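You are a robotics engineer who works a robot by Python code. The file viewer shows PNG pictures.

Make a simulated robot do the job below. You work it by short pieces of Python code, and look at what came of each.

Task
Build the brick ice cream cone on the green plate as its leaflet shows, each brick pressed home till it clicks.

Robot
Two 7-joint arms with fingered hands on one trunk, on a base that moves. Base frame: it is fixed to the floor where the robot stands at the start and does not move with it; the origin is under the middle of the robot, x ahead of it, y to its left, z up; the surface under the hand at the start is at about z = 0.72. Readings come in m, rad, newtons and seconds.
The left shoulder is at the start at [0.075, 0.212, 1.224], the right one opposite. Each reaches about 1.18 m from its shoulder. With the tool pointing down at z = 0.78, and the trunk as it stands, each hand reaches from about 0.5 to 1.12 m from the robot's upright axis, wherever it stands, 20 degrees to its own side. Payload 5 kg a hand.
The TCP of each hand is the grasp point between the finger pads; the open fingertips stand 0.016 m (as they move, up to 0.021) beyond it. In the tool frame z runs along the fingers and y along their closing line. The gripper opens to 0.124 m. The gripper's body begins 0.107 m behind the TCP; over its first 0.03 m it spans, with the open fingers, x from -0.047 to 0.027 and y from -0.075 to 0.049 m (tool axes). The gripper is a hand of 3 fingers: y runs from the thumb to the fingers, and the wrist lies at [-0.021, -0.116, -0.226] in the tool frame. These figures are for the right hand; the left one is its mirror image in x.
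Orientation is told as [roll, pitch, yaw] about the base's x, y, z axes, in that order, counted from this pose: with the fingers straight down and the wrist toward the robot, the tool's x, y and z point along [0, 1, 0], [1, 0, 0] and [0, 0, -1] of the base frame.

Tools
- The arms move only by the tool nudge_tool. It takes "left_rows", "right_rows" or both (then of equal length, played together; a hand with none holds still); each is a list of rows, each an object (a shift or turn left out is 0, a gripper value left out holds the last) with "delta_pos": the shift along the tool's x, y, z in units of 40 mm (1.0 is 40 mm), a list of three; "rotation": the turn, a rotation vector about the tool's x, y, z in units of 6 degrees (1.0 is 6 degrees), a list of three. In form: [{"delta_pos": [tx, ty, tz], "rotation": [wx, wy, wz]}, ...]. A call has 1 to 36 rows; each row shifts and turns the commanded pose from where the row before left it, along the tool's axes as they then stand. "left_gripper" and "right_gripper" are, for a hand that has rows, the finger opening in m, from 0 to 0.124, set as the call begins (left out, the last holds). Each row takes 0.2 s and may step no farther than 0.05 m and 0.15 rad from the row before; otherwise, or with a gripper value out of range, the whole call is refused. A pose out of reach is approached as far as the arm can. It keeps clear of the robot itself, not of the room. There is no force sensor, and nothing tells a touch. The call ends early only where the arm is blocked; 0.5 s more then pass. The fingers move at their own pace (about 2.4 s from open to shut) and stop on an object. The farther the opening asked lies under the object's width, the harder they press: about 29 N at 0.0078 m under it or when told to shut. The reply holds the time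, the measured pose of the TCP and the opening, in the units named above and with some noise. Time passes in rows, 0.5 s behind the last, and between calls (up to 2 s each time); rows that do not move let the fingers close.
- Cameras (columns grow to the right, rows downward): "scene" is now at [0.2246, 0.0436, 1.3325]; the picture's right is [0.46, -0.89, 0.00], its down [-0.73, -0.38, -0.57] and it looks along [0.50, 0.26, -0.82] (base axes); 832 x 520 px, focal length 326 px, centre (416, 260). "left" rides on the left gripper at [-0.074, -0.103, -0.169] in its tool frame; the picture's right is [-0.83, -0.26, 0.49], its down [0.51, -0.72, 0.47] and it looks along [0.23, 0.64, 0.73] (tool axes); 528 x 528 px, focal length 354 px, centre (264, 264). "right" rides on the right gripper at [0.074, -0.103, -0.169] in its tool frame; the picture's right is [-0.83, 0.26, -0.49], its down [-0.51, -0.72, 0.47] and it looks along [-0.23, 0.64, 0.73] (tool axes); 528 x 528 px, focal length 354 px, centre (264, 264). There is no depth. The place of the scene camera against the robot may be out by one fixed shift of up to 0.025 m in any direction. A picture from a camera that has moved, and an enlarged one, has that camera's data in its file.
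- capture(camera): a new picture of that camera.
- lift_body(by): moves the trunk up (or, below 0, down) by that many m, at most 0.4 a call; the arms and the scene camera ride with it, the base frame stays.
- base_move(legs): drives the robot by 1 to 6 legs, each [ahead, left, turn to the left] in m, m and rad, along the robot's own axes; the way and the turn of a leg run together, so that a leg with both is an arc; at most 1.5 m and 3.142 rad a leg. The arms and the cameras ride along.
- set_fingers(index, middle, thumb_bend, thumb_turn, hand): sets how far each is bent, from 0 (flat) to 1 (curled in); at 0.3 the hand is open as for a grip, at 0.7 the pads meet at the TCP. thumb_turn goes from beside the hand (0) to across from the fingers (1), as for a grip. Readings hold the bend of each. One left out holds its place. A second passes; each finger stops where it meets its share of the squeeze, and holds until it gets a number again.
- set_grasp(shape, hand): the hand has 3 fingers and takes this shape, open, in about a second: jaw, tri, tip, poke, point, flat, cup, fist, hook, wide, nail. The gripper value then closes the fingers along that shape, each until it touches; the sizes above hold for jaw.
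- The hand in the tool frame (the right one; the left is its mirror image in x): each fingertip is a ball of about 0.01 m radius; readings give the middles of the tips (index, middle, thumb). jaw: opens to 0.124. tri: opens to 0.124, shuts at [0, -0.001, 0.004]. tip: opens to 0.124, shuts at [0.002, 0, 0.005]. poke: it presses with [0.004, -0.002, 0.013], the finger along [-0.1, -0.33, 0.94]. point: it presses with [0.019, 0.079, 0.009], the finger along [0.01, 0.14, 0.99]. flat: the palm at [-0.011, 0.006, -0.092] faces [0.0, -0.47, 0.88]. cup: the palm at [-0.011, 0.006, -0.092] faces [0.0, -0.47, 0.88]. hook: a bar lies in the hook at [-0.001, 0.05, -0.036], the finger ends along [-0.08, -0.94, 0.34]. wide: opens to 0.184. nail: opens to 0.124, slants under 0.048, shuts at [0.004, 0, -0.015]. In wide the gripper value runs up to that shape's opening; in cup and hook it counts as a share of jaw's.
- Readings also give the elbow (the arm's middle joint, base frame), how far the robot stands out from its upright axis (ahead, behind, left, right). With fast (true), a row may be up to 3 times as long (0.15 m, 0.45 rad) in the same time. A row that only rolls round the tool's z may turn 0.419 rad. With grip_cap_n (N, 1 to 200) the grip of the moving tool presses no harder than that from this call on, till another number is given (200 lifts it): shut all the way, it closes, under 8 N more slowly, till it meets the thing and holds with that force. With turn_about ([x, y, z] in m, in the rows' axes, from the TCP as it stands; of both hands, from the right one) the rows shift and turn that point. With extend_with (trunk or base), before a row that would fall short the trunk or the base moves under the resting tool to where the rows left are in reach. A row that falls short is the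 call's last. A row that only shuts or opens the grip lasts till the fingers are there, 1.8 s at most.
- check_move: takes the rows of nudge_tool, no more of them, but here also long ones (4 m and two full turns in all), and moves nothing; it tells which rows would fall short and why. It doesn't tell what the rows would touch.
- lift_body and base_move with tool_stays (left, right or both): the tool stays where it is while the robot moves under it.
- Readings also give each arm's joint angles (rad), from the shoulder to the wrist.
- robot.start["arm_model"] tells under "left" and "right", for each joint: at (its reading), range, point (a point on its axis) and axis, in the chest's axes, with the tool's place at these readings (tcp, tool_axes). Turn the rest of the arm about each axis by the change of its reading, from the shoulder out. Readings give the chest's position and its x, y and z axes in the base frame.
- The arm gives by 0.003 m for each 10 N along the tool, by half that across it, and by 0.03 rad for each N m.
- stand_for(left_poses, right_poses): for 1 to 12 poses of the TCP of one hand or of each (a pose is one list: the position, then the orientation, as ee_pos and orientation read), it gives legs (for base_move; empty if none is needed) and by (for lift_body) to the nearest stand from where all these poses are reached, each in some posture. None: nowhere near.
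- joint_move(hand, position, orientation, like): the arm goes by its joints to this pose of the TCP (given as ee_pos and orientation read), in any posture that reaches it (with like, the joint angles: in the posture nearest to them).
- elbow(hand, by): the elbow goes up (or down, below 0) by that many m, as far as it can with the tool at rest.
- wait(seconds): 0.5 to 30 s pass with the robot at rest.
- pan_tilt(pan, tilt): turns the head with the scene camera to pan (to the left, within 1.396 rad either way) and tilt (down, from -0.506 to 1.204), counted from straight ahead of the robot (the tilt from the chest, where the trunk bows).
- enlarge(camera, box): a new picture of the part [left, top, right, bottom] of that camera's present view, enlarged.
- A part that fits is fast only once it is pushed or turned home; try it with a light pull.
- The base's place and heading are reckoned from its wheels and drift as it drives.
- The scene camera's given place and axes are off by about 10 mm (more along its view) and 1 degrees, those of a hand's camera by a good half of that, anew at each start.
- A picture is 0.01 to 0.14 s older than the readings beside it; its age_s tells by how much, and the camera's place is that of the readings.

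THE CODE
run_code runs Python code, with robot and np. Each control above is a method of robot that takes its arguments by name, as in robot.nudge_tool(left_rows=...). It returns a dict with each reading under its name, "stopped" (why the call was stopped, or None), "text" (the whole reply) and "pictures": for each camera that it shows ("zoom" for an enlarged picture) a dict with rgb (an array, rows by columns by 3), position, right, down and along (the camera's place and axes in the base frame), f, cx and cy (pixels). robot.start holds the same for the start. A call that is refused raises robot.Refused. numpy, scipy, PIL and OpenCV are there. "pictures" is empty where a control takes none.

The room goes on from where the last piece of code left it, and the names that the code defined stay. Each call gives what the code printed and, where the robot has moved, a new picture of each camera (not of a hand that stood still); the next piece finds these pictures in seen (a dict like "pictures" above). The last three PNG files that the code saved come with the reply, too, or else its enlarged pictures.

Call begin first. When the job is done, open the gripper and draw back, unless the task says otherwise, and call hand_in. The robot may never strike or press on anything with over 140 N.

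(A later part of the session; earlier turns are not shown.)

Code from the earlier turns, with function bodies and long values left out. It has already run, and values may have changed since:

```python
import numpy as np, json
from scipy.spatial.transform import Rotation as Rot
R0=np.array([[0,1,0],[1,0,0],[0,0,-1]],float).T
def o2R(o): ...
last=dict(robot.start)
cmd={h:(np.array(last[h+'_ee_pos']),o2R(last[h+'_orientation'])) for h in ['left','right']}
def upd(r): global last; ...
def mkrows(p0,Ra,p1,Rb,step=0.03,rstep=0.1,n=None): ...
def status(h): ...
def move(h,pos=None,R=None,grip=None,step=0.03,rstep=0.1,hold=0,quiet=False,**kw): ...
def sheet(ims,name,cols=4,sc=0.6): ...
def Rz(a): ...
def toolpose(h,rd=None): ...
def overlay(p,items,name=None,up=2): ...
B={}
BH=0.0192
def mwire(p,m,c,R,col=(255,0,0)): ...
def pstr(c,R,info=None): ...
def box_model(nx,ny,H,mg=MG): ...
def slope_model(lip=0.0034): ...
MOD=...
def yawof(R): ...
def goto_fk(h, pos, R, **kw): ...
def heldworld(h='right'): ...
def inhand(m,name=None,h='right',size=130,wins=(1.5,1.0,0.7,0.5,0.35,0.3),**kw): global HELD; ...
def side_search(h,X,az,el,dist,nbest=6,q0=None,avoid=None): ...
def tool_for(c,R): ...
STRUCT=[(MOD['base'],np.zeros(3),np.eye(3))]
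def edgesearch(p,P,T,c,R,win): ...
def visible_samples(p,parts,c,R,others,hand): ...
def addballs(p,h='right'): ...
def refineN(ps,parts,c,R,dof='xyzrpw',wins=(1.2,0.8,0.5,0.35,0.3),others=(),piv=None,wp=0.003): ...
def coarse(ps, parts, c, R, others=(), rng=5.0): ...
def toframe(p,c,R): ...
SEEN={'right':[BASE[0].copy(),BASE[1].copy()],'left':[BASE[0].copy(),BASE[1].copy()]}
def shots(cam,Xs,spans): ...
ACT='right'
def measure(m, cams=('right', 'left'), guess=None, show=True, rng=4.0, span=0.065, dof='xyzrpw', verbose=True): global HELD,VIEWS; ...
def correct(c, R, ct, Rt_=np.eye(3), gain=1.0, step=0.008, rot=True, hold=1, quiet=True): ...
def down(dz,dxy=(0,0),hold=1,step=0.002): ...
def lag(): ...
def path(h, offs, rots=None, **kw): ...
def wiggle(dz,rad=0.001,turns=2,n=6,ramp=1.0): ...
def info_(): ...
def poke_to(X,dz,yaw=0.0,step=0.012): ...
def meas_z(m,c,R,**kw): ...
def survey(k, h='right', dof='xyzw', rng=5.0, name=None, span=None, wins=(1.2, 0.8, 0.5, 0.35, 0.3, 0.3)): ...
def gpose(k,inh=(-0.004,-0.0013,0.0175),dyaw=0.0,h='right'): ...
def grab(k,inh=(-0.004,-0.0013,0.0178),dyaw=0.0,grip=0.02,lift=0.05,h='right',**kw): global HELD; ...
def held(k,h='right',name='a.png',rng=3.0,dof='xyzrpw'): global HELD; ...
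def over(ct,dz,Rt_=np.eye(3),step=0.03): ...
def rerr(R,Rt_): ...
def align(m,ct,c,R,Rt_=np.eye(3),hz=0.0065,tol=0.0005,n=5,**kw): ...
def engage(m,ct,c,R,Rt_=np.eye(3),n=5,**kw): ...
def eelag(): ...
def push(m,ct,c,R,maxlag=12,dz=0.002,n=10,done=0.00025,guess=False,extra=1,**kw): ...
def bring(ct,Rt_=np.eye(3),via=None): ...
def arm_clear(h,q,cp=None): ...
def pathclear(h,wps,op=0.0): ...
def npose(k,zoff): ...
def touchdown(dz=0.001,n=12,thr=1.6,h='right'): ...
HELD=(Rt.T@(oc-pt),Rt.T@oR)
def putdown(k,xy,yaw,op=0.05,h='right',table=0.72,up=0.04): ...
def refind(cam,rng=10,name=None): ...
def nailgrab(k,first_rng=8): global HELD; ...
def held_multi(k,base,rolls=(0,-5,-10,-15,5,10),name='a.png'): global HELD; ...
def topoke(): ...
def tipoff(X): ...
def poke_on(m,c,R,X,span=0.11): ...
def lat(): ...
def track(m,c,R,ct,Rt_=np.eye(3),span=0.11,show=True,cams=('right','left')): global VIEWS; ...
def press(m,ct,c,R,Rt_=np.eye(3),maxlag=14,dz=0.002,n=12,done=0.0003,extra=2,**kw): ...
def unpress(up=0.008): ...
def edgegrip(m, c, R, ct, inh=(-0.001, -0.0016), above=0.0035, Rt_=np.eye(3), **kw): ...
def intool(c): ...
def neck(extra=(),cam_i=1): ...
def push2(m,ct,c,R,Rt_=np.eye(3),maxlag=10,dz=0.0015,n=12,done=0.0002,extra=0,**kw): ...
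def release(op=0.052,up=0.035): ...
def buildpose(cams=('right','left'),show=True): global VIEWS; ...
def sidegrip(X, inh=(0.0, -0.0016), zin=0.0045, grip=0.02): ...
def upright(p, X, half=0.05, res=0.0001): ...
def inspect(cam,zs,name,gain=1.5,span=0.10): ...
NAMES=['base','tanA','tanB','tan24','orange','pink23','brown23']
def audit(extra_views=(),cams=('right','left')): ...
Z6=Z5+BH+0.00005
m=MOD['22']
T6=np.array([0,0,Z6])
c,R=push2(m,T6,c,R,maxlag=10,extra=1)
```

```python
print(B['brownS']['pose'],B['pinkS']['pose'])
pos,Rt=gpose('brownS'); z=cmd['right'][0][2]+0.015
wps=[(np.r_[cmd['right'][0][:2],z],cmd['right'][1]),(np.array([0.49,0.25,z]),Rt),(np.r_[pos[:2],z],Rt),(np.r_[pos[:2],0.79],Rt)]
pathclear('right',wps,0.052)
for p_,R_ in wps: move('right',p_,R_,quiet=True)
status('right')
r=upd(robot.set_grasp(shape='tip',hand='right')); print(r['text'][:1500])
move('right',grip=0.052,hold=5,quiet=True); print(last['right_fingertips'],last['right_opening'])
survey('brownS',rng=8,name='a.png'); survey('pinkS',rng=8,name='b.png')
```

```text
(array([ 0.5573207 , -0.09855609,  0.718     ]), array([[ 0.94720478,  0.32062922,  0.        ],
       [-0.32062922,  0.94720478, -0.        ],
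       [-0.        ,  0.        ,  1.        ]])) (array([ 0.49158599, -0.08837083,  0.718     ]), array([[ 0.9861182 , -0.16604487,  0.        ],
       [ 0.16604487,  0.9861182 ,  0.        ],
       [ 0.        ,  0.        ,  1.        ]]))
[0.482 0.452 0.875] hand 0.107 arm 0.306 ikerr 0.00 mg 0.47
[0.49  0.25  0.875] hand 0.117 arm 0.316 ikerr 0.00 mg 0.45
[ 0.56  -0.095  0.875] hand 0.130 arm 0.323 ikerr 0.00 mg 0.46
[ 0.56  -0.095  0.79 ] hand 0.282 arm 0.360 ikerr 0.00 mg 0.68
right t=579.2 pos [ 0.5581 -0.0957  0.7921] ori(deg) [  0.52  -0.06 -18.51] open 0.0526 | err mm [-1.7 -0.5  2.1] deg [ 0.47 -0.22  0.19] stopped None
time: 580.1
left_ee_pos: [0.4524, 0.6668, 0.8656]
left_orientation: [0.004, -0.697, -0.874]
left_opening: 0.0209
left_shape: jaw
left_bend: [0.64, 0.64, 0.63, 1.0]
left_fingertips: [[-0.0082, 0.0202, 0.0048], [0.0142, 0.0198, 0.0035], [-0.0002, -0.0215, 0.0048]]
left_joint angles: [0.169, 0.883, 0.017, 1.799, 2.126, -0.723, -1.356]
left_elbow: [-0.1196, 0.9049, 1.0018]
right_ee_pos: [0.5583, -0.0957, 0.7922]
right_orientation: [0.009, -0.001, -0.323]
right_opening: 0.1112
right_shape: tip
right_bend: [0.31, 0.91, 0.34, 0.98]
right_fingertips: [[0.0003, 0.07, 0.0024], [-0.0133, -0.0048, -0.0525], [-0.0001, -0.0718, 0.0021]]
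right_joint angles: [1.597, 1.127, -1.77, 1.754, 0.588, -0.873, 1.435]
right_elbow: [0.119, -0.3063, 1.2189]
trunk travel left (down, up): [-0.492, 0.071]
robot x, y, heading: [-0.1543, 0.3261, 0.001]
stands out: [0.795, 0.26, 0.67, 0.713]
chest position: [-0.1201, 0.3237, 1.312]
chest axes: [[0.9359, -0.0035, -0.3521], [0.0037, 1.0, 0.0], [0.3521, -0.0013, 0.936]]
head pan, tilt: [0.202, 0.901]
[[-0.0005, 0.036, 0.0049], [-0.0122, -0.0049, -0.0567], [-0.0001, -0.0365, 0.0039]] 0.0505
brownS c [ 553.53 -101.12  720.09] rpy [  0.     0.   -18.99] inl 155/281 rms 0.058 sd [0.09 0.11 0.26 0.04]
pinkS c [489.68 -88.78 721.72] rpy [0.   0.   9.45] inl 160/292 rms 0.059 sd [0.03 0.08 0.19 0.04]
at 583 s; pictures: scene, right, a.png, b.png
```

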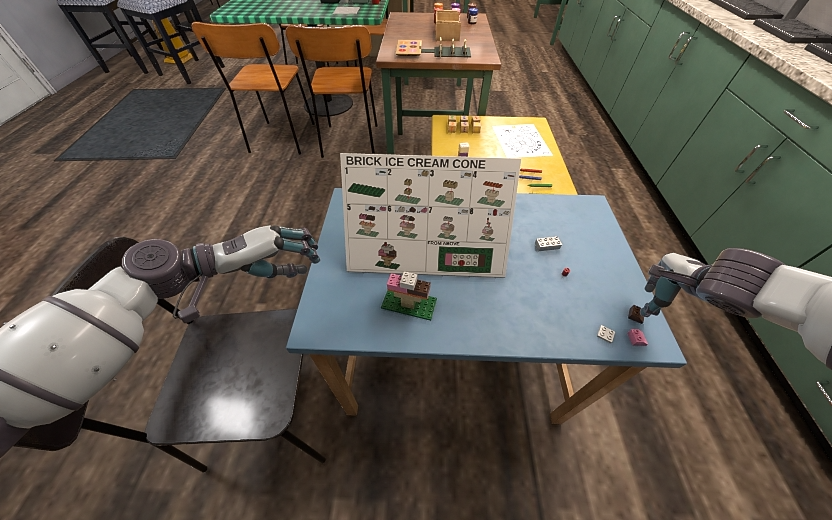

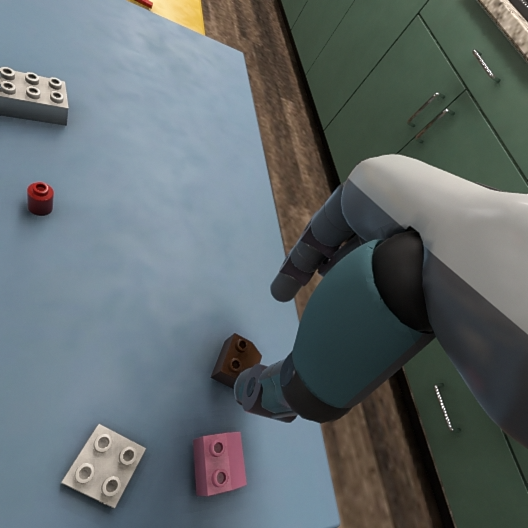

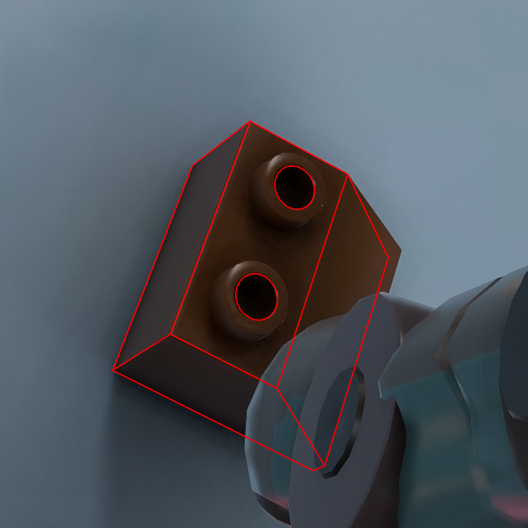

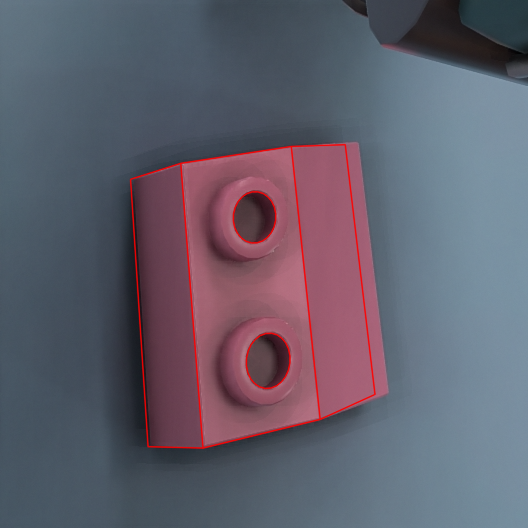

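```python
S=MOD['S']
for k,v in S.items(): print(k, np.round(v,4) if k!='H' and k!='planes' else v)
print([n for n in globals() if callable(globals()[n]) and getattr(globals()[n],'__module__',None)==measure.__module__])
```

```text
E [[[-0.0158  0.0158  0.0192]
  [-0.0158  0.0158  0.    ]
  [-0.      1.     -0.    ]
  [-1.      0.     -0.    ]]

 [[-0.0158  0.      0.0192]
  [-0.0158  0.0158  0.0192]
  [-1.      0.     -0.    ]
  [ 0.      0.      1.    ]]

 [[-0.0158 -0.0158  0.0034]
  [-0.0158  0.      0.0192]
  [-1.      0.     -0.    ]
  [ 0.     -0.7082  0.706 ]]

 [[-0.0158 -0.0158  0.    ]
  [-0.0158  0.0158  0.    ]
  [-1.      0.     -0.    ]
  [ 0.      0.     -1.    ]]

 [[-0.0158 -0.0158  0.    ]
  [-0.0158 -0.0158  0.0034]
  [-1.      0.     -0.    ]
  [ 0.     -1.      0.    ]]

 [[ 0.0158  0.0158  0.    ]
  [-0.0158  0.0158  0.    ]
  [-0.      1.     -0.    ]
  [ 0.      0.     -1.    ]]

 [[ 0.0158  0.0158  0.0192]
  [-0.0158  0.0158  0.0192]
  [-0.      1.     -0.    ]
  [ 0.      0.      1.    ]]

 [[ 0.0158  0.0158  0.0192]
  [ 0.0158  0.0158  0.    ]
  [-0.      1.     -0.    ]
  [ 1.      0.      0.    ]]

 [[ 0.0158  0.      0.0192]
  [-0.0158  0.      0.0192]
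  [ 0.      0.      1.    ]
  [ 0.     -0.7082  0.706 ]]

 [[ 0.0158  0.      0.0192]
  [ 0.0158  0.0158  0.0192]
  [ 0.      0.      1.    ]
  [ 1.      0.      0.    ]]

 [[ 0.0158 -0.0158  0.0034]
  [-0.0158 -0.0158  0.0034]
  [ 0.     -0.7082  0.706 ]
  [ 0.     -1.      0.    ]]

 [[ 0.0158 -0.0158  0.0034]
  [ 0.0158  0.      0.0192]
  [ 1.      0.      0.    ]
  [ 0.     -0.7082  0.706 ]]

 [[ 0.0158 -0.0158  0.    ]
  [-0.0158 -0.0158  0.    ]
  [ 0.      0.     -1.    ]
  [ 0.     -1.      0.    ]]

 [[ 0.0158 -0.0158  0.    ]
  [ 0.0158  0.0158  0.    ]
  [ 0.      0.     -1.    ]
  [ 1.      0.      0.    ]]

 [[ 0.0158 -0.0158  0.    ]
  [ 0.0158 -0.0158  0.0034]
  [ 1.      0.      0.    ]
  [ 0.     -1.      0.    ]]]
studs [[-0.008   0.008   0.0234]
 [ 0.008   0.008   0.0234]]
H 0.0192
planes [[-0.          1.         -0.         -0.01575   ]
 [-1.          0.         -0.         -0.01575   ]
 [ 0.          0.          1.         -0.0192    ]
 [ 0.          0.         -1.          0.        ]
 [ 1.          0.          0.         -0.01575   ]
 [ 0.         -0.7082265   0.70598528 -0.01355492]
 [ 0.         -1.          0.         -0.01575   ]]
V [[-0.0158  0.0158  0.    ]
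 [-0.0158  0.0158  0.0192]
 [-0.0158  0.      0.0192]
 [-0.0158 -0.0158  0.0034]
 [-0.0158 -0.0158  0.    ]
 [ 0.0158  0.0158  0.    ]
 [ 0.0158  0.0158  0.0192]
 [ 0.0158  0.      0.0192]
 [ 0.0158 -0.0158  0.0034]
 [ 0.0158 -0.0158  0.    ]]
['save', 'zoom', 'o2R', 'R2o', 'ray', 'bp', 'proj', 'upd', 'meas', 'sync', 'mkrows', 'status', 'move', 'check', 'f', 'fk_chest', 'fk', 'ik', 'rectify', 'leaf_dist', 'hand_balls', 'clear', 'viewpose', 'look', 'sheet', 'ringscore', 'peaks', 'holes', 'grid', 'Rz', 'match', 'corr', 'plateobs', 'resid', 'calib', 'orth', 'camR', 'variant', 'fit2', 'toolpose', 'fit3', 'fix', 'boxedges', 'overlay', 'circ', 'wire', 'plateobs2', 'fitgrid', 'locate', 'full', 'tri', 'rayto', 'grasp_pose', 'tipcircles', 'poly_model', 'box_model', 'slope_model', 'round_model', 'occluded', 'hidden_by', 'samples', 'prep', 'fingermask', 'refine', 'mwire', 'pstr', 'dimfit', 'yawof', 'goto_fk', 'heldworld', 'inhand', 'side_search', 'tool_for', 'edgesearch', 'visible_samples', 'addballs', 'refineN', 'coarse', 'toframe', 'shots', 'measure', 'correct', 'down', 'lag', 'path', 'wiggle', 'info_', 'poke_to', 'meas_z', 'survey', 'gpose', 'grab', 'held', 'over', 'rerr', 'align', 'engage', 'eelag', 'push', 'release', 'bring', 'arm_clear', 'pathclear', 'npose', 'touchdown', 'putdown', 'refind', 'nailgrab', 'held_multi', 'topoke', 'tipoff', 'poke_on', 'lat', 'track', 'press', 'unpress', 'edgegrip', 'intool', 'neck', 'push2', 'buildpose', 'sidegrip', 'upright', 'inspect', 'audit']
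at 583 s; pictures: none, as the robot has not moved
```

```python
def slope2(lip,ytop=0.0):
    w=0.01575; V=[[sx*w,y,z] for sx in(-1,1) for y,z in[(w,0),(w,BH),(ytop,BH),(-w,lip),(-w,0)]]
    return np.array(V)
```

```text
at 583 s; pictures: none, as the robot has not moved
```

```python
for lip in np.arange(0.003,0.0085,0.0005):
    mm=slope_model(lip); s=''
    for k in('brownS','pinkS'):
        p=B[k]['p']; c,R=B[k]['pose']; c=p['position']+(c-p['position'])/0.993
        c,R,info=refineN([p],[(mm,np.zeros(3),np.eye(3))],c,R,'xyzw',wins=(0.5,0.35,0.3,0.3)); s+=' | '+pstr(c,R,info)[:75]
    print('%.1f'%(lip*1000),s)
```

```text
3.0  | c [ 554.1  -101.96  718.28] rpy [  0.     0.   -18.99] inl 166/281 rms 0.05 | c [489.77 -89.54 719.92] rpy [0.   0.   9.37] inl 153/292 rms 0.056 sd [0.0
3.5  | c [ 554.09 -101.95  718.32] rpy [  0.     0.   -18.98] inl 162/281 rms 0.05 | c [489.78 -89.51 719.96] rpy [0.   0.   9.47] inl 164/292 rms 0.059 sd [0.0
4.0  | c [ 554.08 -101.94  718.33] rpy [  0.     0.   -18.99] inl 159/280 rms 0.05 | c [489.77 -89.52 719.98] rpy [0.  0.  9.4] inl 161/290 rms 0.058 sd [0.02 0
4.5  | c [ 554.09 -101.94  718.3 ] rpy [  0.     0.   -18.99] inl 163/280 rms 0.06 | c [489.77 -89.52 719.97] rpy [0.   0.   9.42] inl 158/290 rms 0.060 sd [0.0
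5.0  | c [ 554.07 -101.92  718.37] rpy [  0.     0.   -18.96] inl 156/280 rms 0.05 | c [489.78 -89.54 719.92] rpy [0.   0.   9.43] inl 166/290 rms 0.061 sd [0.0
5.5  | c [ 554.09 -101.94  718.33] rpy [  0.     0.   -18.96] inl 165/279 rms 0.05 | c [489.77 -89.51 719.99] rpy [0.   0.   9.39] inl 174/288 rms 0.061 sd [0.0
6.0  | c [ 554.06 -101.92  718.37] rpy [  0.     0.   -19.02] inl 153/279 rms 0.05 | c [489.77 -89.52 719.96] rpy [0.  0.  9.4] inl 170/288 rms 0.060 sd [0.02 0
6.5  | c [ 554.03 -101.88  718.47] rpy [  0.     0.   -19.01] inl 152/279 rms 0.05 | c [489.74 -89.49 720.07] rpy [0.   0.   9.29] inl 184/288 rms 0.056 sd [0.0
7.0  | c [ 554.03 -101.87  718.5 ] rpy [  0.   0. -19.] inl 166/277 rms 0.062 sd [ | c [489.76 -89.52 719.99] rpy [0.   0.   9.32] inl 171/286 rms 0.048 sd [0.0
7.5  | c [ 554.13 -101.98  718.17] rpy [  0.     0.   -19.05] inl 186/277 rms 0.05 | c [489.75 -89.5  720.09] rpy [0.   0.   9.33] inl 195/286 rms 0.046 sd [0.0
8.0  | c [ 554.22 -102.08  717.86] rpy [  0.     0.   -19.04] inl 186/278 rms 0.07 | c [489.77 -89.6  719.6 ] rpy [0.   0.   9.32] inl 222/286 rms 0.064 sd [0.0
at 583 s; pictures: none, as the robot has not moved
```

```python
for lip in np.arange(0.0072,0.0092,0.00025):
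    mm=slope_model(lip); s=''
    for k in('brownS','pinkS'):
        p=B[k]['p']; c,R=B[k]['pose']; c=p['position']+(c-p['position'])/0.993
        c,R,info=refineN([p],[(mm,np.zeros(3),np.eye(3))],c,R,'xyzw',wins=(0.5,0.35,0.3,0.3)); s+=' | z %.2f inl %d rms %.3f'%(c[2]*1000,info['inl'],info['rms'])
    print('%.2f'%(lip*1000),s)
MOD['S']=slope_model(0.0077); B['brownS']['m']=B['pinkS']['m']=MOD['S']
survey('brownS',rng=3,name='a.png'); survey('pinkS',rng=3,name='b.png')
```

```text
7.20  | z 718.51 inl 185 rms 0.054 | z 720.03 inl 173 rms 0.043
7.45  | z 718.21 inl 196 rms 0.058 | z 720.10 inl 198 rms 0.051
7.70  | z 717.93 inl 199 rms 0.063 | z 719.89 inl 209 rms 0.050
7.95  | z 717.94 inl 189 rms 0.071 | z 719.65 inl 223 rms 0.061
8.20  | z 718.00 inl 179 rms 0.065 | z 719.58 inl 205 rms 0.067
8.45  | z 718.05 inl 178 rms 0.064 | z 719.69 inl 183 rms 0.058
8.70  | z 718.09 inl 171 rms 0.064 | z 719.75 inl 172 rms 0.053
8.95  | z 718.12 inl 167 rms 0.063 | z 719.67 inl 183 rms 0.062
brownS c [ 553.67 -101.26  719.66] rpy [  0.     0.   -19.03] inl 203/278 rms 0.065 sd [0.09 0.12 0.25 0.03]
pinkS c [489.66 -88.84 721.62] rpy [0.   0.   9.33] inl 205/286 rms 0.046 sd [0.01 0.05 0.11 0.02]
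at 583 s; pictures: a.png, b.png
```

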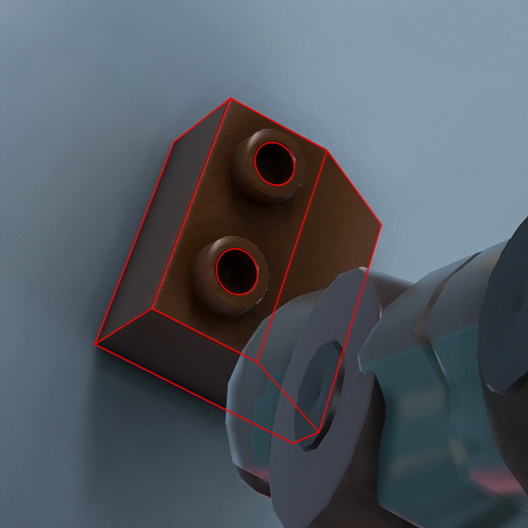

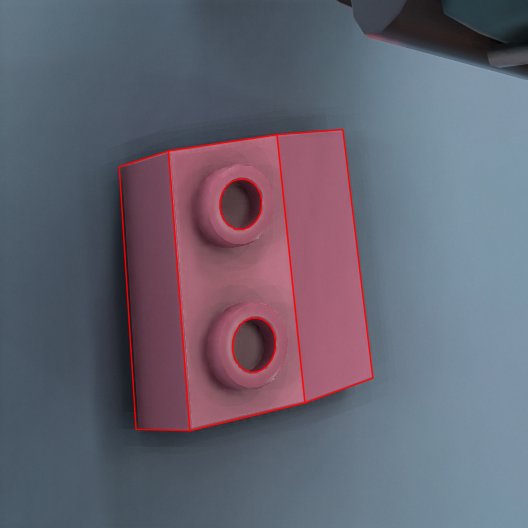

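```python
pos,Rt=gpose('pinkS',(-0.001,-0.0005,0.0178))
wps=[(np.r_[pos[:2],0.79],Rt),(pos,Rt),(np.r_[pos[:2],0.79],Rt),(np.array([0.54,0.10,0.79]),o2R([0,0,np.radians(60)])),(np.array([0.54,0.10,0.79]),o2R([0,0,np.radians(135)])),(np.array([0.54,0.10,0.738]),o2R([0,0,np.radians(135)])),(np.array([0.54,0.10,0.79]),o2R([0,0,np.radians(135)])),(np.array([0.54,0.10,0.79]),o2R([0,0,np.radians(45)])),(np.array([0.54,0.10,0.79]),o2R([0,0,np.radians(-45)])),(np.array([0.54,0.10,0.738]),o2R([0,0,np.radians(-45)]))]
pathclear('right',wps,0.045)
rows=[];p0,Ra=cmd['right']
for p_,R_ in wps:
    rows+=mkrows(p0,Ra,p_,R_,0.2,0.5); p0,Ra=p_,R_
print(len(rows)); print(robot.check_move(right_rows=rows)['text'])
print(robot.start['arm_model']['right'])
```

```text
[ 0.49  -0.088  0.79 ] hand 0.291 arm 0.376 ikerr 0.00 mg 0.66
[ 0.49  -0.088  0.739] hand 0.280 arm 0.413 ikerr 0.00 mg 0.67
[ 0.49  -0.088  0.79 ] hand 0.282 arm 0.417 ikerr 0.00 mg 0.66
[0.54 0.1  0.79] hand 0.099 arm 0.279 ikerr 0.00 mg 0.49
[0.54 0.1  0.79] hand 0.098 arm 0.173 ikerr 0.00 mg 0.62
[0.54  0.1   0.738] hand 0.103 arm 0.158 ikerr 0.00 mg 0.63
[0.54 0.1  0.79] hand 0.105 arm 0.161 ikerr 0.00 mg 0.62
[0.54 0.1  0.79] hand 0.098 arm 0.207 ikerr 0.00 mg 0.59
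[0.54 0.1  0.79] hand 0.100 arm 0.237 ikerr 0.00 mg 0.43
[0.54  0.1   0.738] hand 0.119 arm 0.212 ikerr 0.00 mg 0.44
19
every row is in reach
right fingertips at the last pose, as now bent (base frame): [[0.565, 0.073, 0.734], [0.528, 0.091, 0.796], [0.514, 0.124, 0.735]]
{'at': [0.99763, 0.08762, -0.36408, 2.16648, 0.03334, -2.00224, 0.38694], 'range': [[-1.15192, 2.96706], [-0.40143, 2.56563], [-2.56563, 2.56563], [0.03491, 2.51327], [-2.86234, 2.86234], [-2.00713, 2.00713], [-3.00197, 3.00197]], 'point': [[0.02, -0.128, 0.0], [0.02, -0.2117, 0.0], [0.1401, -0.2243, -0.0775], [0.4395, -0.2409, -0.2308], [0.4711, -0.1879, -0.0987], [0.4626, -0.0849, 0.1832], [0.5125, -0.085, 0.1603]], 'axis': [[0.0, -1.0, 0.0], [-0.5423, 0.0, -0.8402], [0.837, -0.0875, -0.5402], [0.1244, -0.9308, 0.3436], [-0.0285, 0.3428, 0.939], [0.1574, -0.9261, 0.3428], [0.9086, -0.0002, -0.4176]], 'slides': [False, False, False, False, False, False, False], 'tcp': [0.6715, -0.0636, 0.0396], 'tool_axes': [[0.0002, 1.0, 0.0], [0.8803, -0.0002, 0.4743], [0.4743, -0.0001, -0.8803]]}
at 583 s; pictures: scene
```

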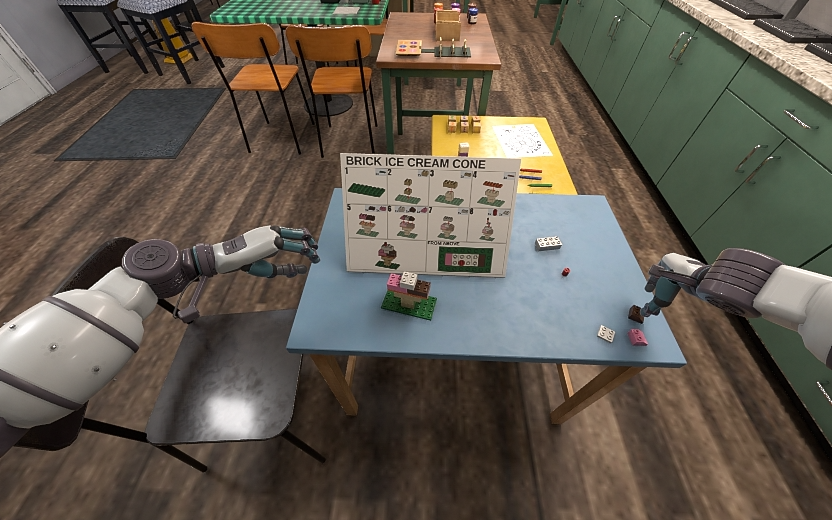

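```python
move('right',np.r_[pos[:2],0.79],Rt,grip=0.043,hold=1,quiet=True); goto_fk('right',pos+[0,0,0.022],Rt,step=0.01,hold=1)
print(last['right_fingertips']); survey('pinkS',rng=4,name='a.png')
pos,Rt=gpose('pinkS',(-0.001,-0.0005,0.0178)); goto_fk('right',pos+[0,0,0.008],Rt,step=0.006,hold=1); survey('pinkS',rng=4); survey('brownS',rng=4,name='b.png')
```

```text
right t=585.6 pos [ 0.4895 -0.0874  0.763 ] ori(deg) [-0.17  0.    9.22] open 0.0428 | err mm [ 0.5 -1.4  1.5] deg [ 0.19 -0.34 -0.16] stopped None
[[0.0011, 0.0313, 0.0051], [-0.0127, -0.0053, -0.0572], [0.0, -0.0325, 0.0029]]
pinkS c [489.61 -92.28 719.39] rpy [0.   0.   9.43] inl 186/272 rms 0.052 sd [0.09 0.05 0.15 0.03]
right t=586.5 pos [ 0.4886 -0.0919  0.7462] ori(deg) [-0.06  0.17  9.74] open 0.0428 | err mm [-0.  -3.4  1.1] deg [ 0.14 -0.07  0.25] stopped None
pinkS c [490.11 -92.04 719.23] rpy [0.   0.   9.38] inl 211/305 rms 0.063 sd [0.12 0.06 0.18 0.03]
brownS c [ 557.65 -104.6   715.86] rpy [  0.     0.   -19.48] inl 36/64 rms 0.041 sd [0.41 0.17 0.45 0.07]
at 587 s; pictures: scene, right, a.png, b.png
```

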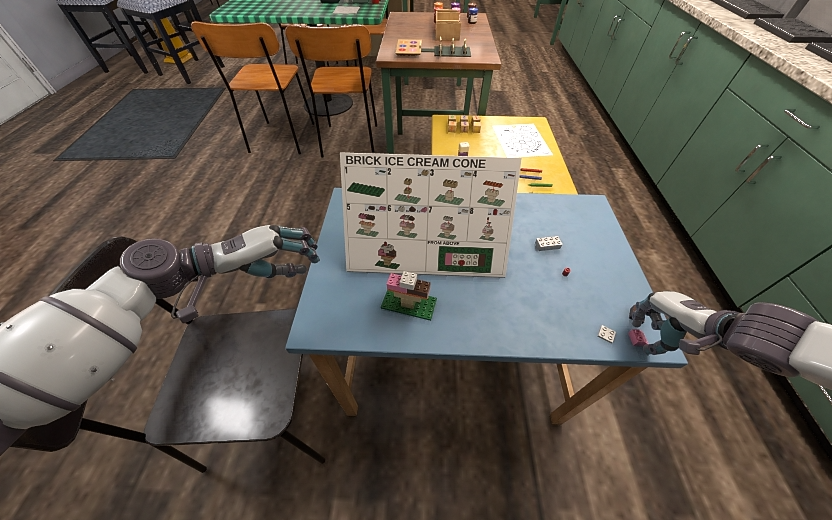

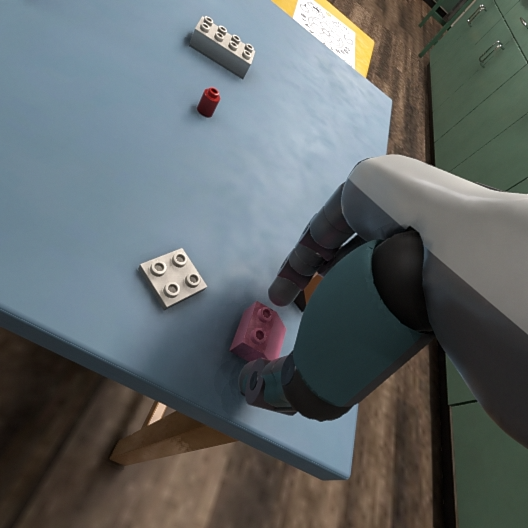

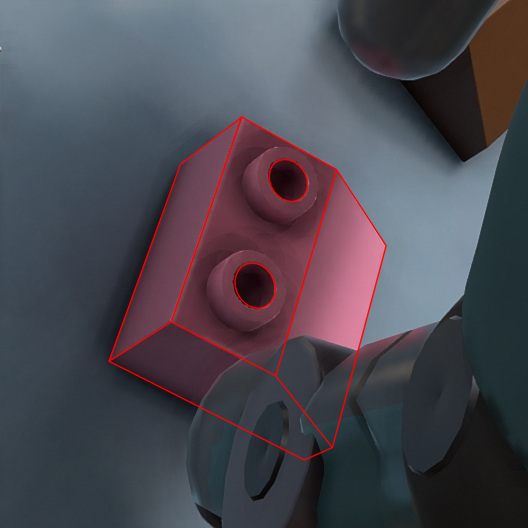

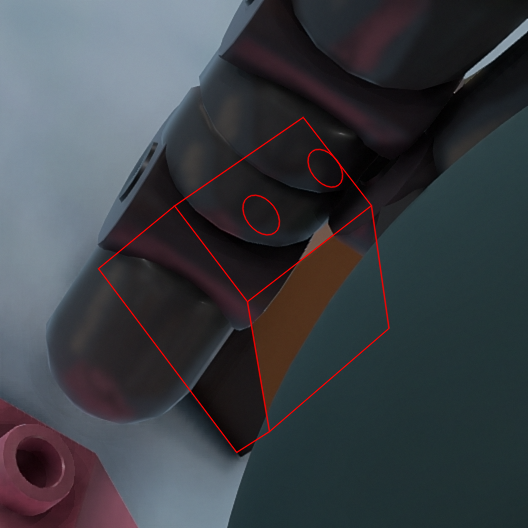

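```python
grab('pinkS',(-0.001,-0.0005,0.0180),grip=0.02,lift=0.05)
```

```text
pinkS c [489.84 -91.76 719.35] rpy [0.   0.   9.33] inl 202/303 rms 0.062 sd [0.12 0.07 0.2  0.03]
pinkS c [489.35 -93.2  718.8 ] rpy [0.   0.   9.28] inl 195/313 rms 0.067 sd [0.14 0.07 0.22 0.04]
before closing, in tool [-0.6 -0.2 18.1]
0.0283 [[0.0017, 0.0222, 0.0046], [-0.0128, -0.003, -0.0715], [0.0, -0.0222, 0.0025]]
in hand c [-0.25  0.07 17.01] rpy [-0.81  0.47  2.48] inl 178/265 rms 0.037 sd [0.1  0.04 0.15 0.02 0.03 0.02]
at 591 s; pictures: scene, right, a.png
```

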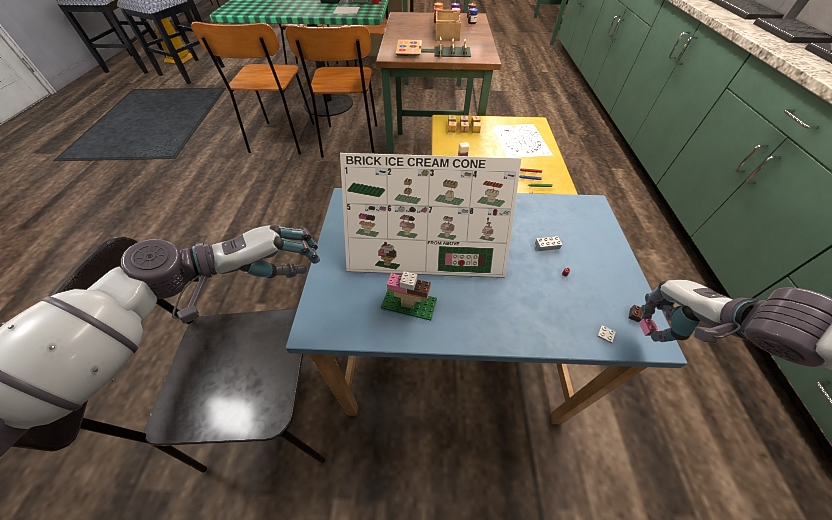

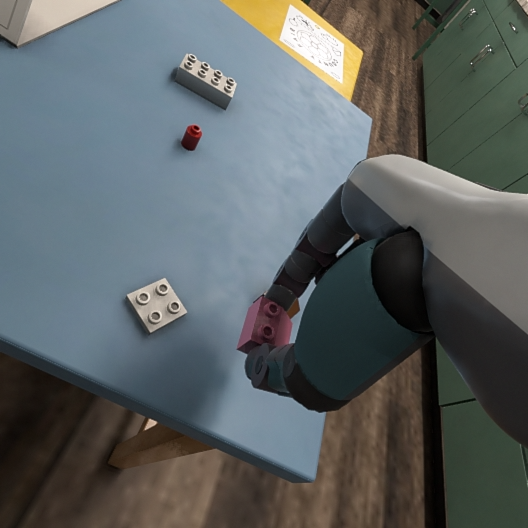

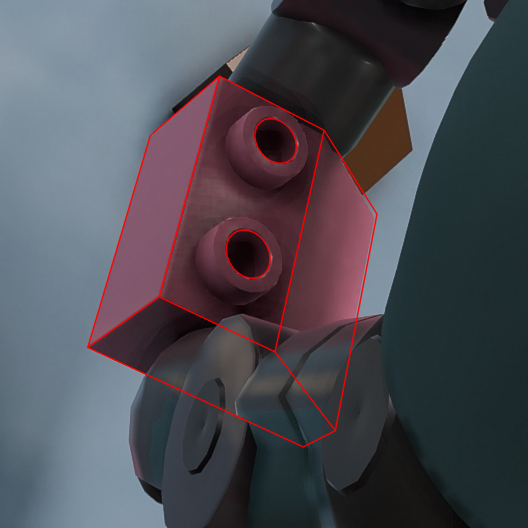

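```python
move('right',[0.53,0.09,0.79],[0,0,60],quiet=True); move('right',[0.53,0.09,0.79],[0,0,133],hold=1)
held('pinkS')
putdown('pinkS',[0.53,0.09],np.radians(137),op=0.046)
```

```text
right t=596.7 pos [0.5303 0.0866 0.7915] ori(deg) [ -0.46   0.17 133.21] open 0.0272 | err mm [ 0.3 -3.4  1.5] deg [ 0.19 -0.45  0.21] stopped None
in hand c [ 0.16  0.11 18.08] rpy [-0.41  0.2  -0.39] inl 189/265 rms 0.045 sd [0.03 0.1  0.14 0.03 0.03 0.02]
  z 0.7421 lag ee 0.9 fk -0.3 [0.0037, 0.0218, 0.0043] [0.0009, -0.0226, 0.0037]
  z 0.7409 lag ee -0.2 fk -1.4 [0.0037, 0.0218, 0.0043] [0.0009, -0.0226, 0.0037]
  z 0.7397 lag ee -0.3 fk -0.6 [0.0017, 0.0219, 0.0047] [0.0009, -0.0226, 0.0037]
  z 0.7385 lag ee 0.3 fk -0.8 [0.0017, 0.0219, 0.0047] [0.0009, -0.0226, 0.0037]
  z 0.7373 lag ee 0.4 fk 1.2 [0.0034, 0.0222, 0.0049] [0.0009, -0.0226, 0.0037]
  z 0.7361 lag ee 1.1 fk 1.8 [0.0034, 0.0222, 0.0049] [0.0009, -0.0226, 0.0037]
pinkS c [528.31  89.11 720.28] rpy [  0.     0.   139.07] inl 191/297 rms 0.059 sd [0.03 0.11 0.19 0.03]
at 607 s; pictures: scene, right, a.png
```

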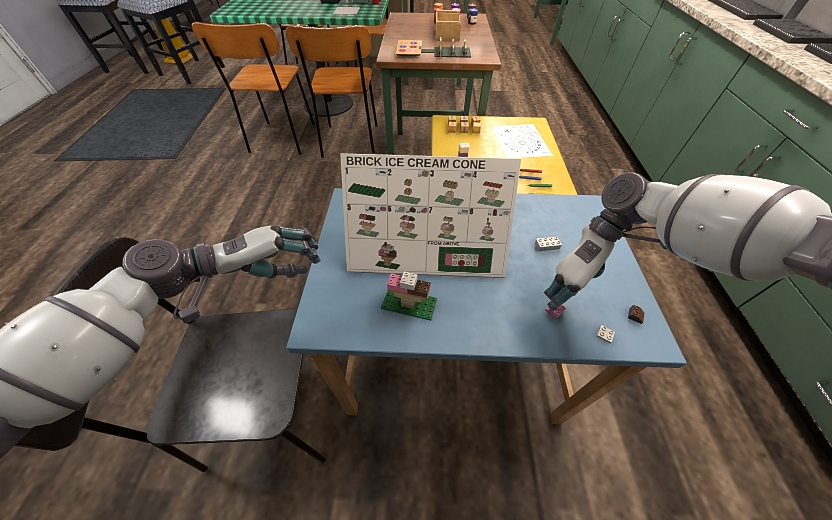

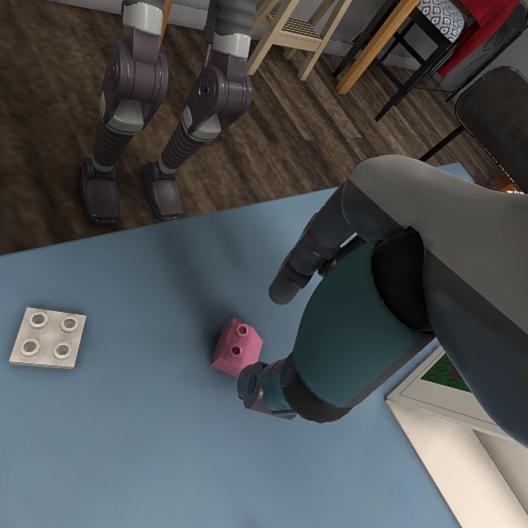

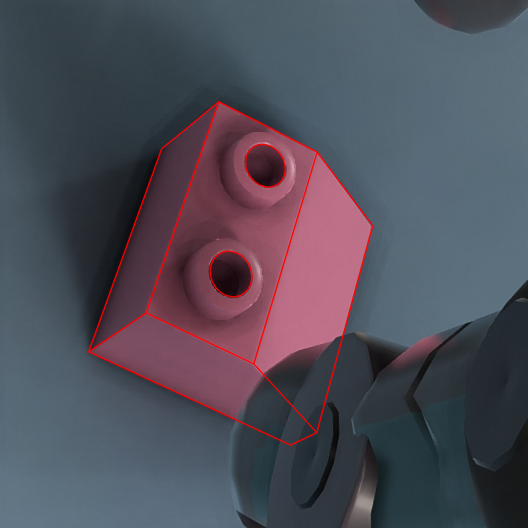

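```python
move('right',[0.53,0.09,0.795],quiet=True); move('right',R=[0,0,45],quiet=True); move('right',R=[0,0,-41],hold=1)
survey('pinkS',rng=8,name='b.png')
inh=(0.0018,-0.0003,0.0178); pos,Rt=gpose('pinkS',inh,-np.pi); goto_fk('right',pos+[0,0,0.022],Rt,step=0.01,hold=1); survey('pinkS',rng=5)
grab('pinkS',inh,-np.pi,grip=0.018,lift=0.05)
```

```text
right t=614.8 pos [0.5293 0.0887 0.7967] ori(deg) [  0.4   -0.23 -40.51] open 0.0465 | err mm [-0.7 -1.3  1.7] deg [ 0.15 -0.44  0.49] stopped None
pinkS c [528.55  90.69 720.47] rpy [  0.     0.   138.88] inl 142/300 rms 0.057 sd [0.03 0.11 0.21 0.04]
right t=616.1 pos [0.527  0.0896 0.761 ] ori(deg) [ -0.17  -0.11 -41.02] open 0.0465 | err mm [-1.2 -2.6  2.2] deg [-0.08 -0.46  0.56] stopped None
pinkS c [528.18  91.25 719.71] rpy [  0.     0.   138.99] inl 171/282 rms 0.049 sd [0.02 0.07 0.11 0.03]
pinkS c [529.36  93.   719.82] rpy [  0.   0. 139.] inl 169/305 rms 0.051 sd [0.02 0.08 0.12 0.03]
pinkS c [530.1   93.9  720.21] rpy [  0.     0.   138.96] inl 162/310 rms 0.048 sd [0.02 0.08 0.11 0.02]
before closing, in tool [ 1.3 -0.5 18.2]
0.0246 [[0.0021, 0.0208, 0.0054], [-0.0119, -0.0029, -0.0712], [0.0025, -0.0242, 0.0029]]
in hand c [ 2.56 -3.26 15.38] rpy [  2.52  -1.9  176.47] inl 128/255 rms 0.049 sd [0.05 0.18 0.26 0.05 0.06 0.04]
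at 622 s; pictures: scene, right, b.png, a.png
```

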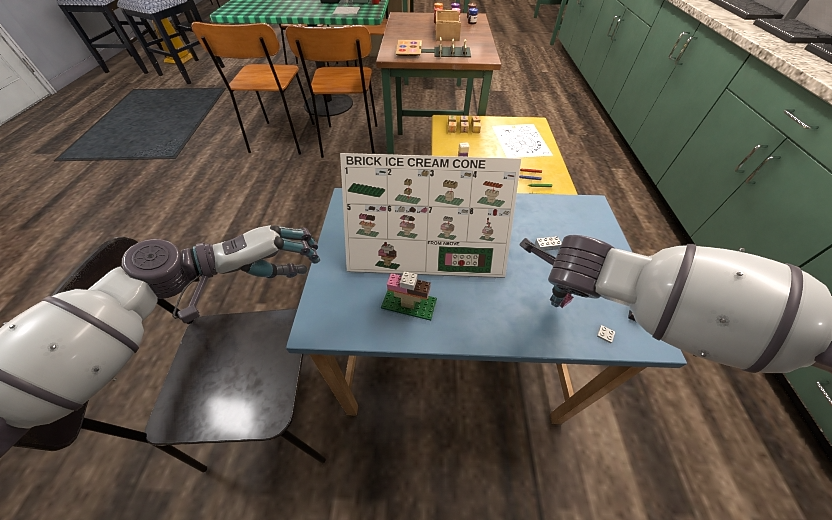

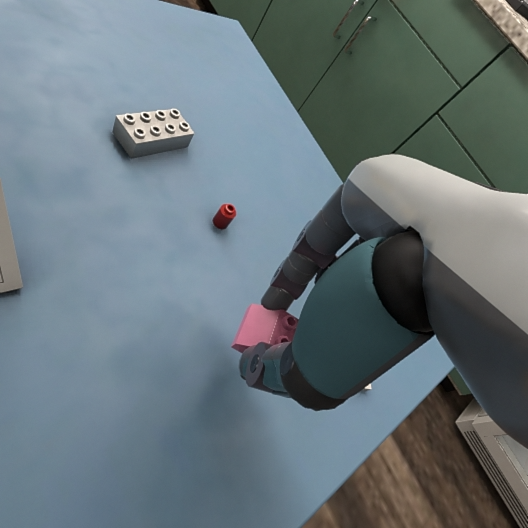

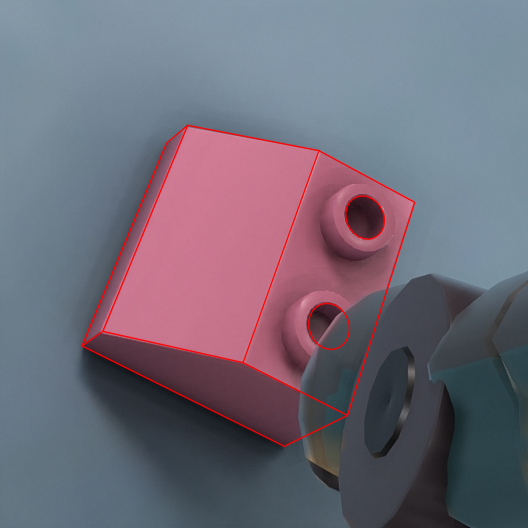

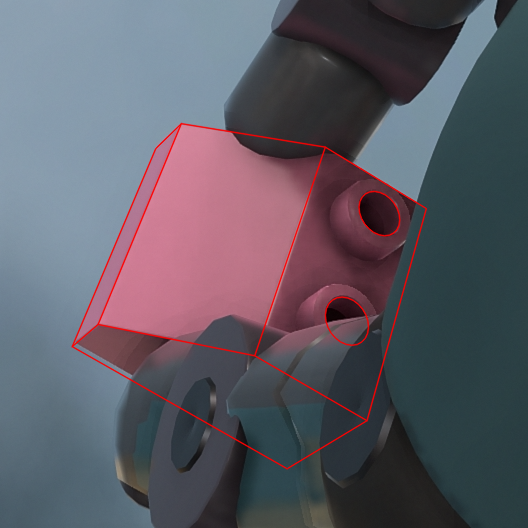

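```python
m=MOD['S']; TP=np.array([0,0.032,Z6]); RP=Rz(np.pi)
move('right',[0.50,0.15,0.88],[0,0,-4],hold=1); held('pinkS')
pos,Rt=over(TP+[0,0.004,0],0.02,RP); pathclear('right',[(np.r_[pos[:2],0.885],Rt),(pos,Rt)],0.03)
move('right',np.r_[pos[:2],0.885],Rt,quiet=True); goto_fk('right',pos+[0,0,0.008],Rt,step=0.01,hold=1)
c,R=measure(m,rng=6); print(rerr(R,RP))
```

```text
right t=623.5 pos [0.4979 0.1473 0.8811] ori(deg) [ 0.11 -0.06 -3.61] open 0.0247 | err mm [-2.1 -2.7  1.1] deg [ 0.11 -0.06  0.39] stopped None
in hand c [ 0.98 -3.3  15.57] rpy [  3.45  -1.59 177.01] inl 115/252 rms 0.051 sd [0.19 0.16 0.31 0.06 0.08 0.05]
[0.485 0.48  0.885] hand 0.120 arm 0.317 ikerr 0.00 mg 0.43
[0.485 0.48  0.844] hand 0.100 arm 0.297 ikerr 0.00 mg 0.50
right t=627.8 pos [0.4839 0.4803 0.8525] ori(deg) [ 3.04 -1.89 -1.6 ] open 0.0248 | err mm [-2.5 -2.7  2.2] deg [ 0.01 -0.31  0.24] stopped None
  right build c [480.63 444.37 720.57] rpy [-0.55 -0.19 -4.7 ] inl 1292/2155 rms 0.064 sd [0.03 0.02 0.06 0.   0.   0.  ]
  left build c [479.45 444.44 723.58] rpy [-0.26 -0.2  -4.01] inl 1510/2783 rms 0.072 sd [0.04 0.06 0.03 0.   0.01 0.01]
  piece c [  1.13  35.83 115.72] rpy [-5.0000e-02 -3.4000e-01 -1.7866e+02] inl 163/473 rms 0.061 sd [0.05 0.04 0.05 0.05 0.06 0.04]
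  in hand c [ 0.12 -2.49 16.82] rpy [  3.58  -1.99 178.13]
[0.04704159 0.34353043 1.33619134]
at 628 s; pictures: scene, right, a.png
```

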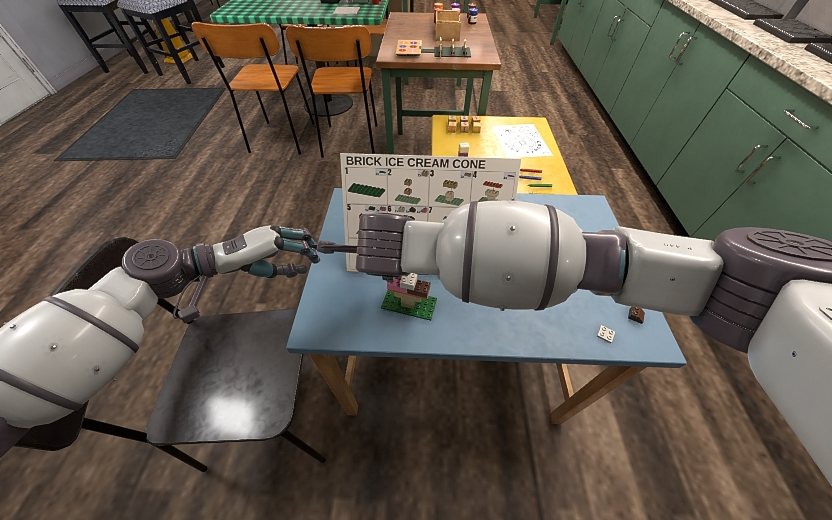

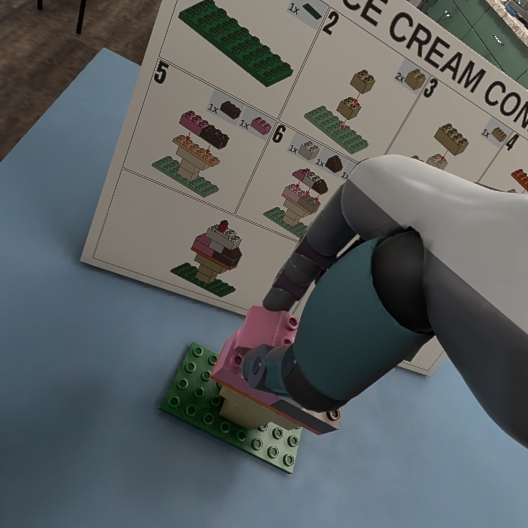

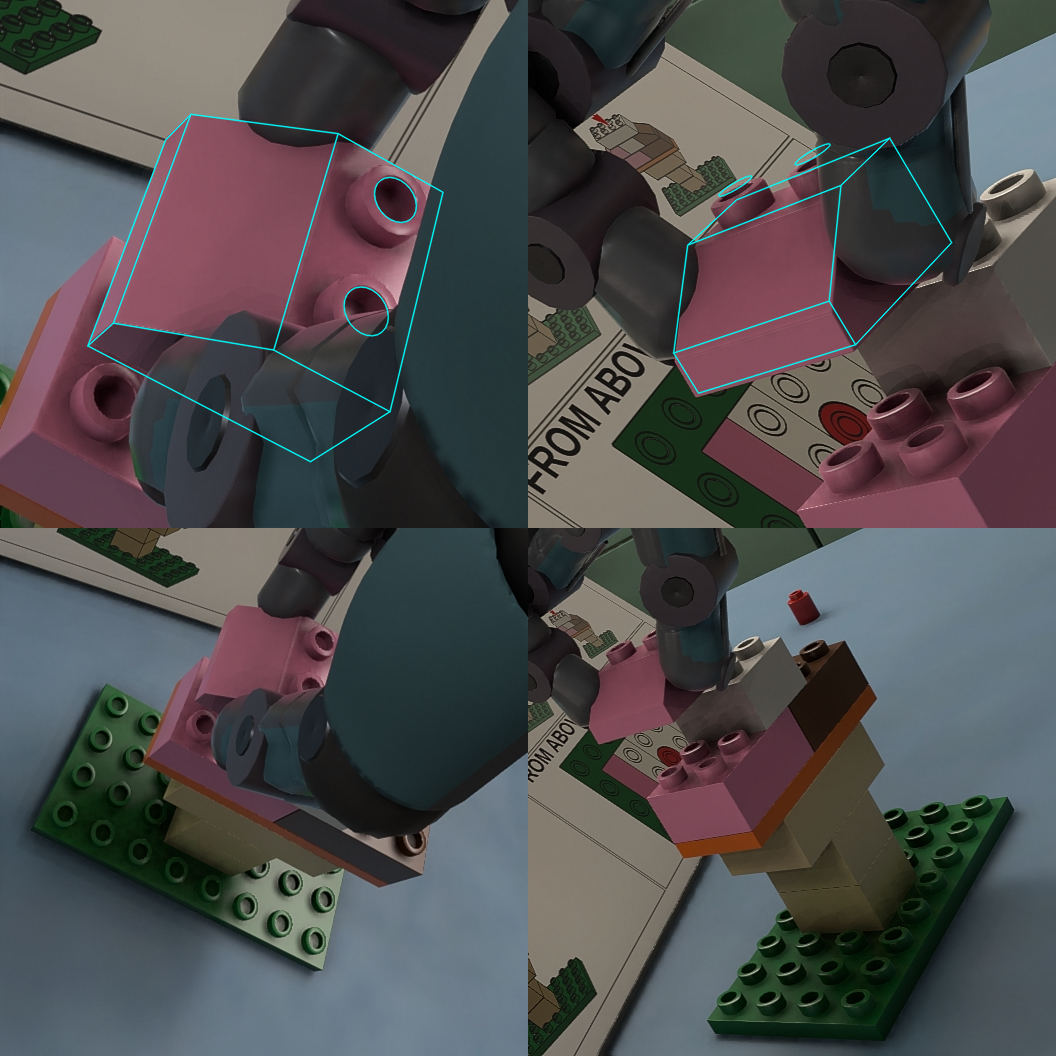

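```python
measure0=measure
def measure(m,cams=('right','left'),guess=None,show=True,rng=4.0,span=0.065,dof='xyzrpw',verbose=True):
    global HELD
    import io,contextlib
    with contextlib.redirect_stdout(io.StringIO()) as f_: c,R=measure0(m,cams,guess,False,rng,span,dof,verbose)
    if verbose: print('\n'.join(f_.getvalue().split('\n')[:len(cams)]))
    ps=[v[1] for v in VIEWS]; parts=[(m,np.zeros(3),np.eye(3))]; d=c+[0,0,m['H']/2]-ps[0]['position']; d/=np.linalg.norm(d); best=None
    for t in (0,-0.001,0.001,-0.002,0.002,-0.003,0.003):
        o=refineN(ps,parts,c+d*t,R,dof,others=STRUCT,wins=(0.8,0.6,0.45,0.35,0.3,0.3))
        if best is None or o[2]['inl']>best[2]['inl']: best=o
        if best[2]['inl']>0.6*best[2]['n']: break
    c,R,info=best; print('  piece',(c*1000).round(2),'rpy',np.degrees(Rot.from_matrix(R).as_euler('xyz')).round(2),'inl %d/%d'%(info['inl'],info['n']))
    if guess is None and ACT in cams:
        c1,R1=SEEN[ACT]; pt,Rt=toolpose(ACT); HELD=(Rt.T@(c1+R1@c-pt),Rt.T@R1@R)
        if verbose: print('  in hand',pstr(HELD[0],R0@HELD[1]))
    if show: sheet([overlay(v[1],[mwire(v[1],m,c,R,(0,255,255))],up=1) for v in VIEWS]+[v[0]['rgb'] for v in VIEWS],'a.png',len(VIEWS),1)
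    return c,R
c,R=measure(m); print(rerr(R,RP))
```

```text
right build c [480.6  444.36 720.51] rpy [-0.55 -0.17 -4.7 ] inl 1312/2141 rms 0.064 sd [0.03 0.02 0.06 0.   0.   0.  ]
  left build c [479.48 444.47 723.56] rpy [-0.25 -0.2  -4.01] inl 1525/2785 rms 0.072 sd [0.04 0.05 0.03 0.   0.01 0.01]
  piece [  2.28  35.61 114.63] rpy [  -0.76    0.44 -178.33] inl 251/471
  in hand c [-0.23 -1.39 17.98] rpy [  2.86  -1.24 178.5 ]
[ 0.76871179 -0.43095988  1.66907611]
at 628 s; pictures: a.png
```

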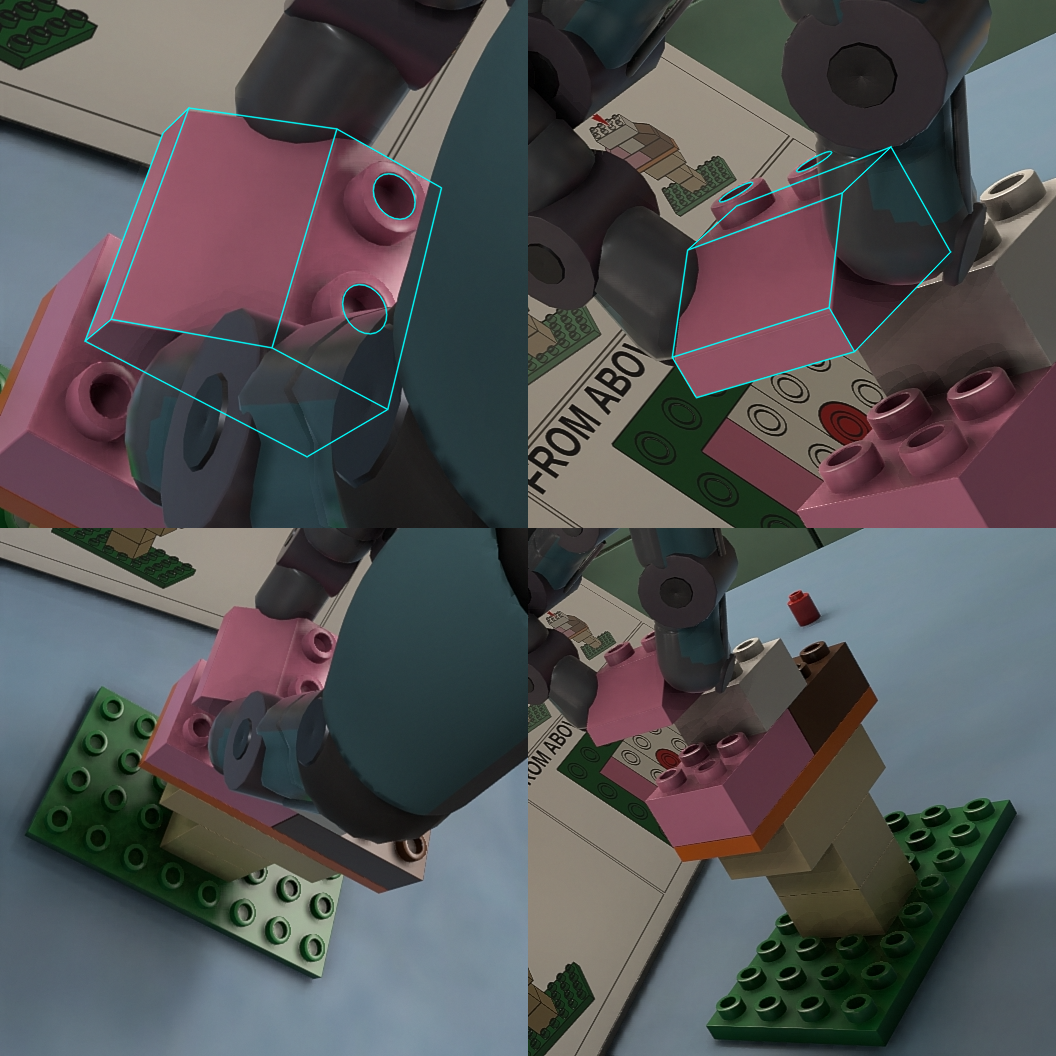

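```python
correct(c,R,TP+[0,0.003,0.015],RP,step=0.005); c,R=measure(m,verbose=False)
c,R=align(m,TP+[0,0.002,0],c,R,RP,tol=0.0008); print(rerr(R,RP))
```

```text
piece [ -0.57  34.58 105.18] rpy [-1.0000e-02  2.6000e-01  1.7996e+02] inl 256/475
  piece [ 0.83 33.61 98.97] rpy [-5.0000e-02  2.3000e-01  1.7991e+02] inl 254/472
  piece [ 0.29 34.55 96.75] rpy [-9.0000e-02  2.3000e-01  1.7994e+02] inl 242/471
[ 0.09311743 -0.23112764 -0.0644831 ]
at 630 s; pictures: scene, right, a.png
```

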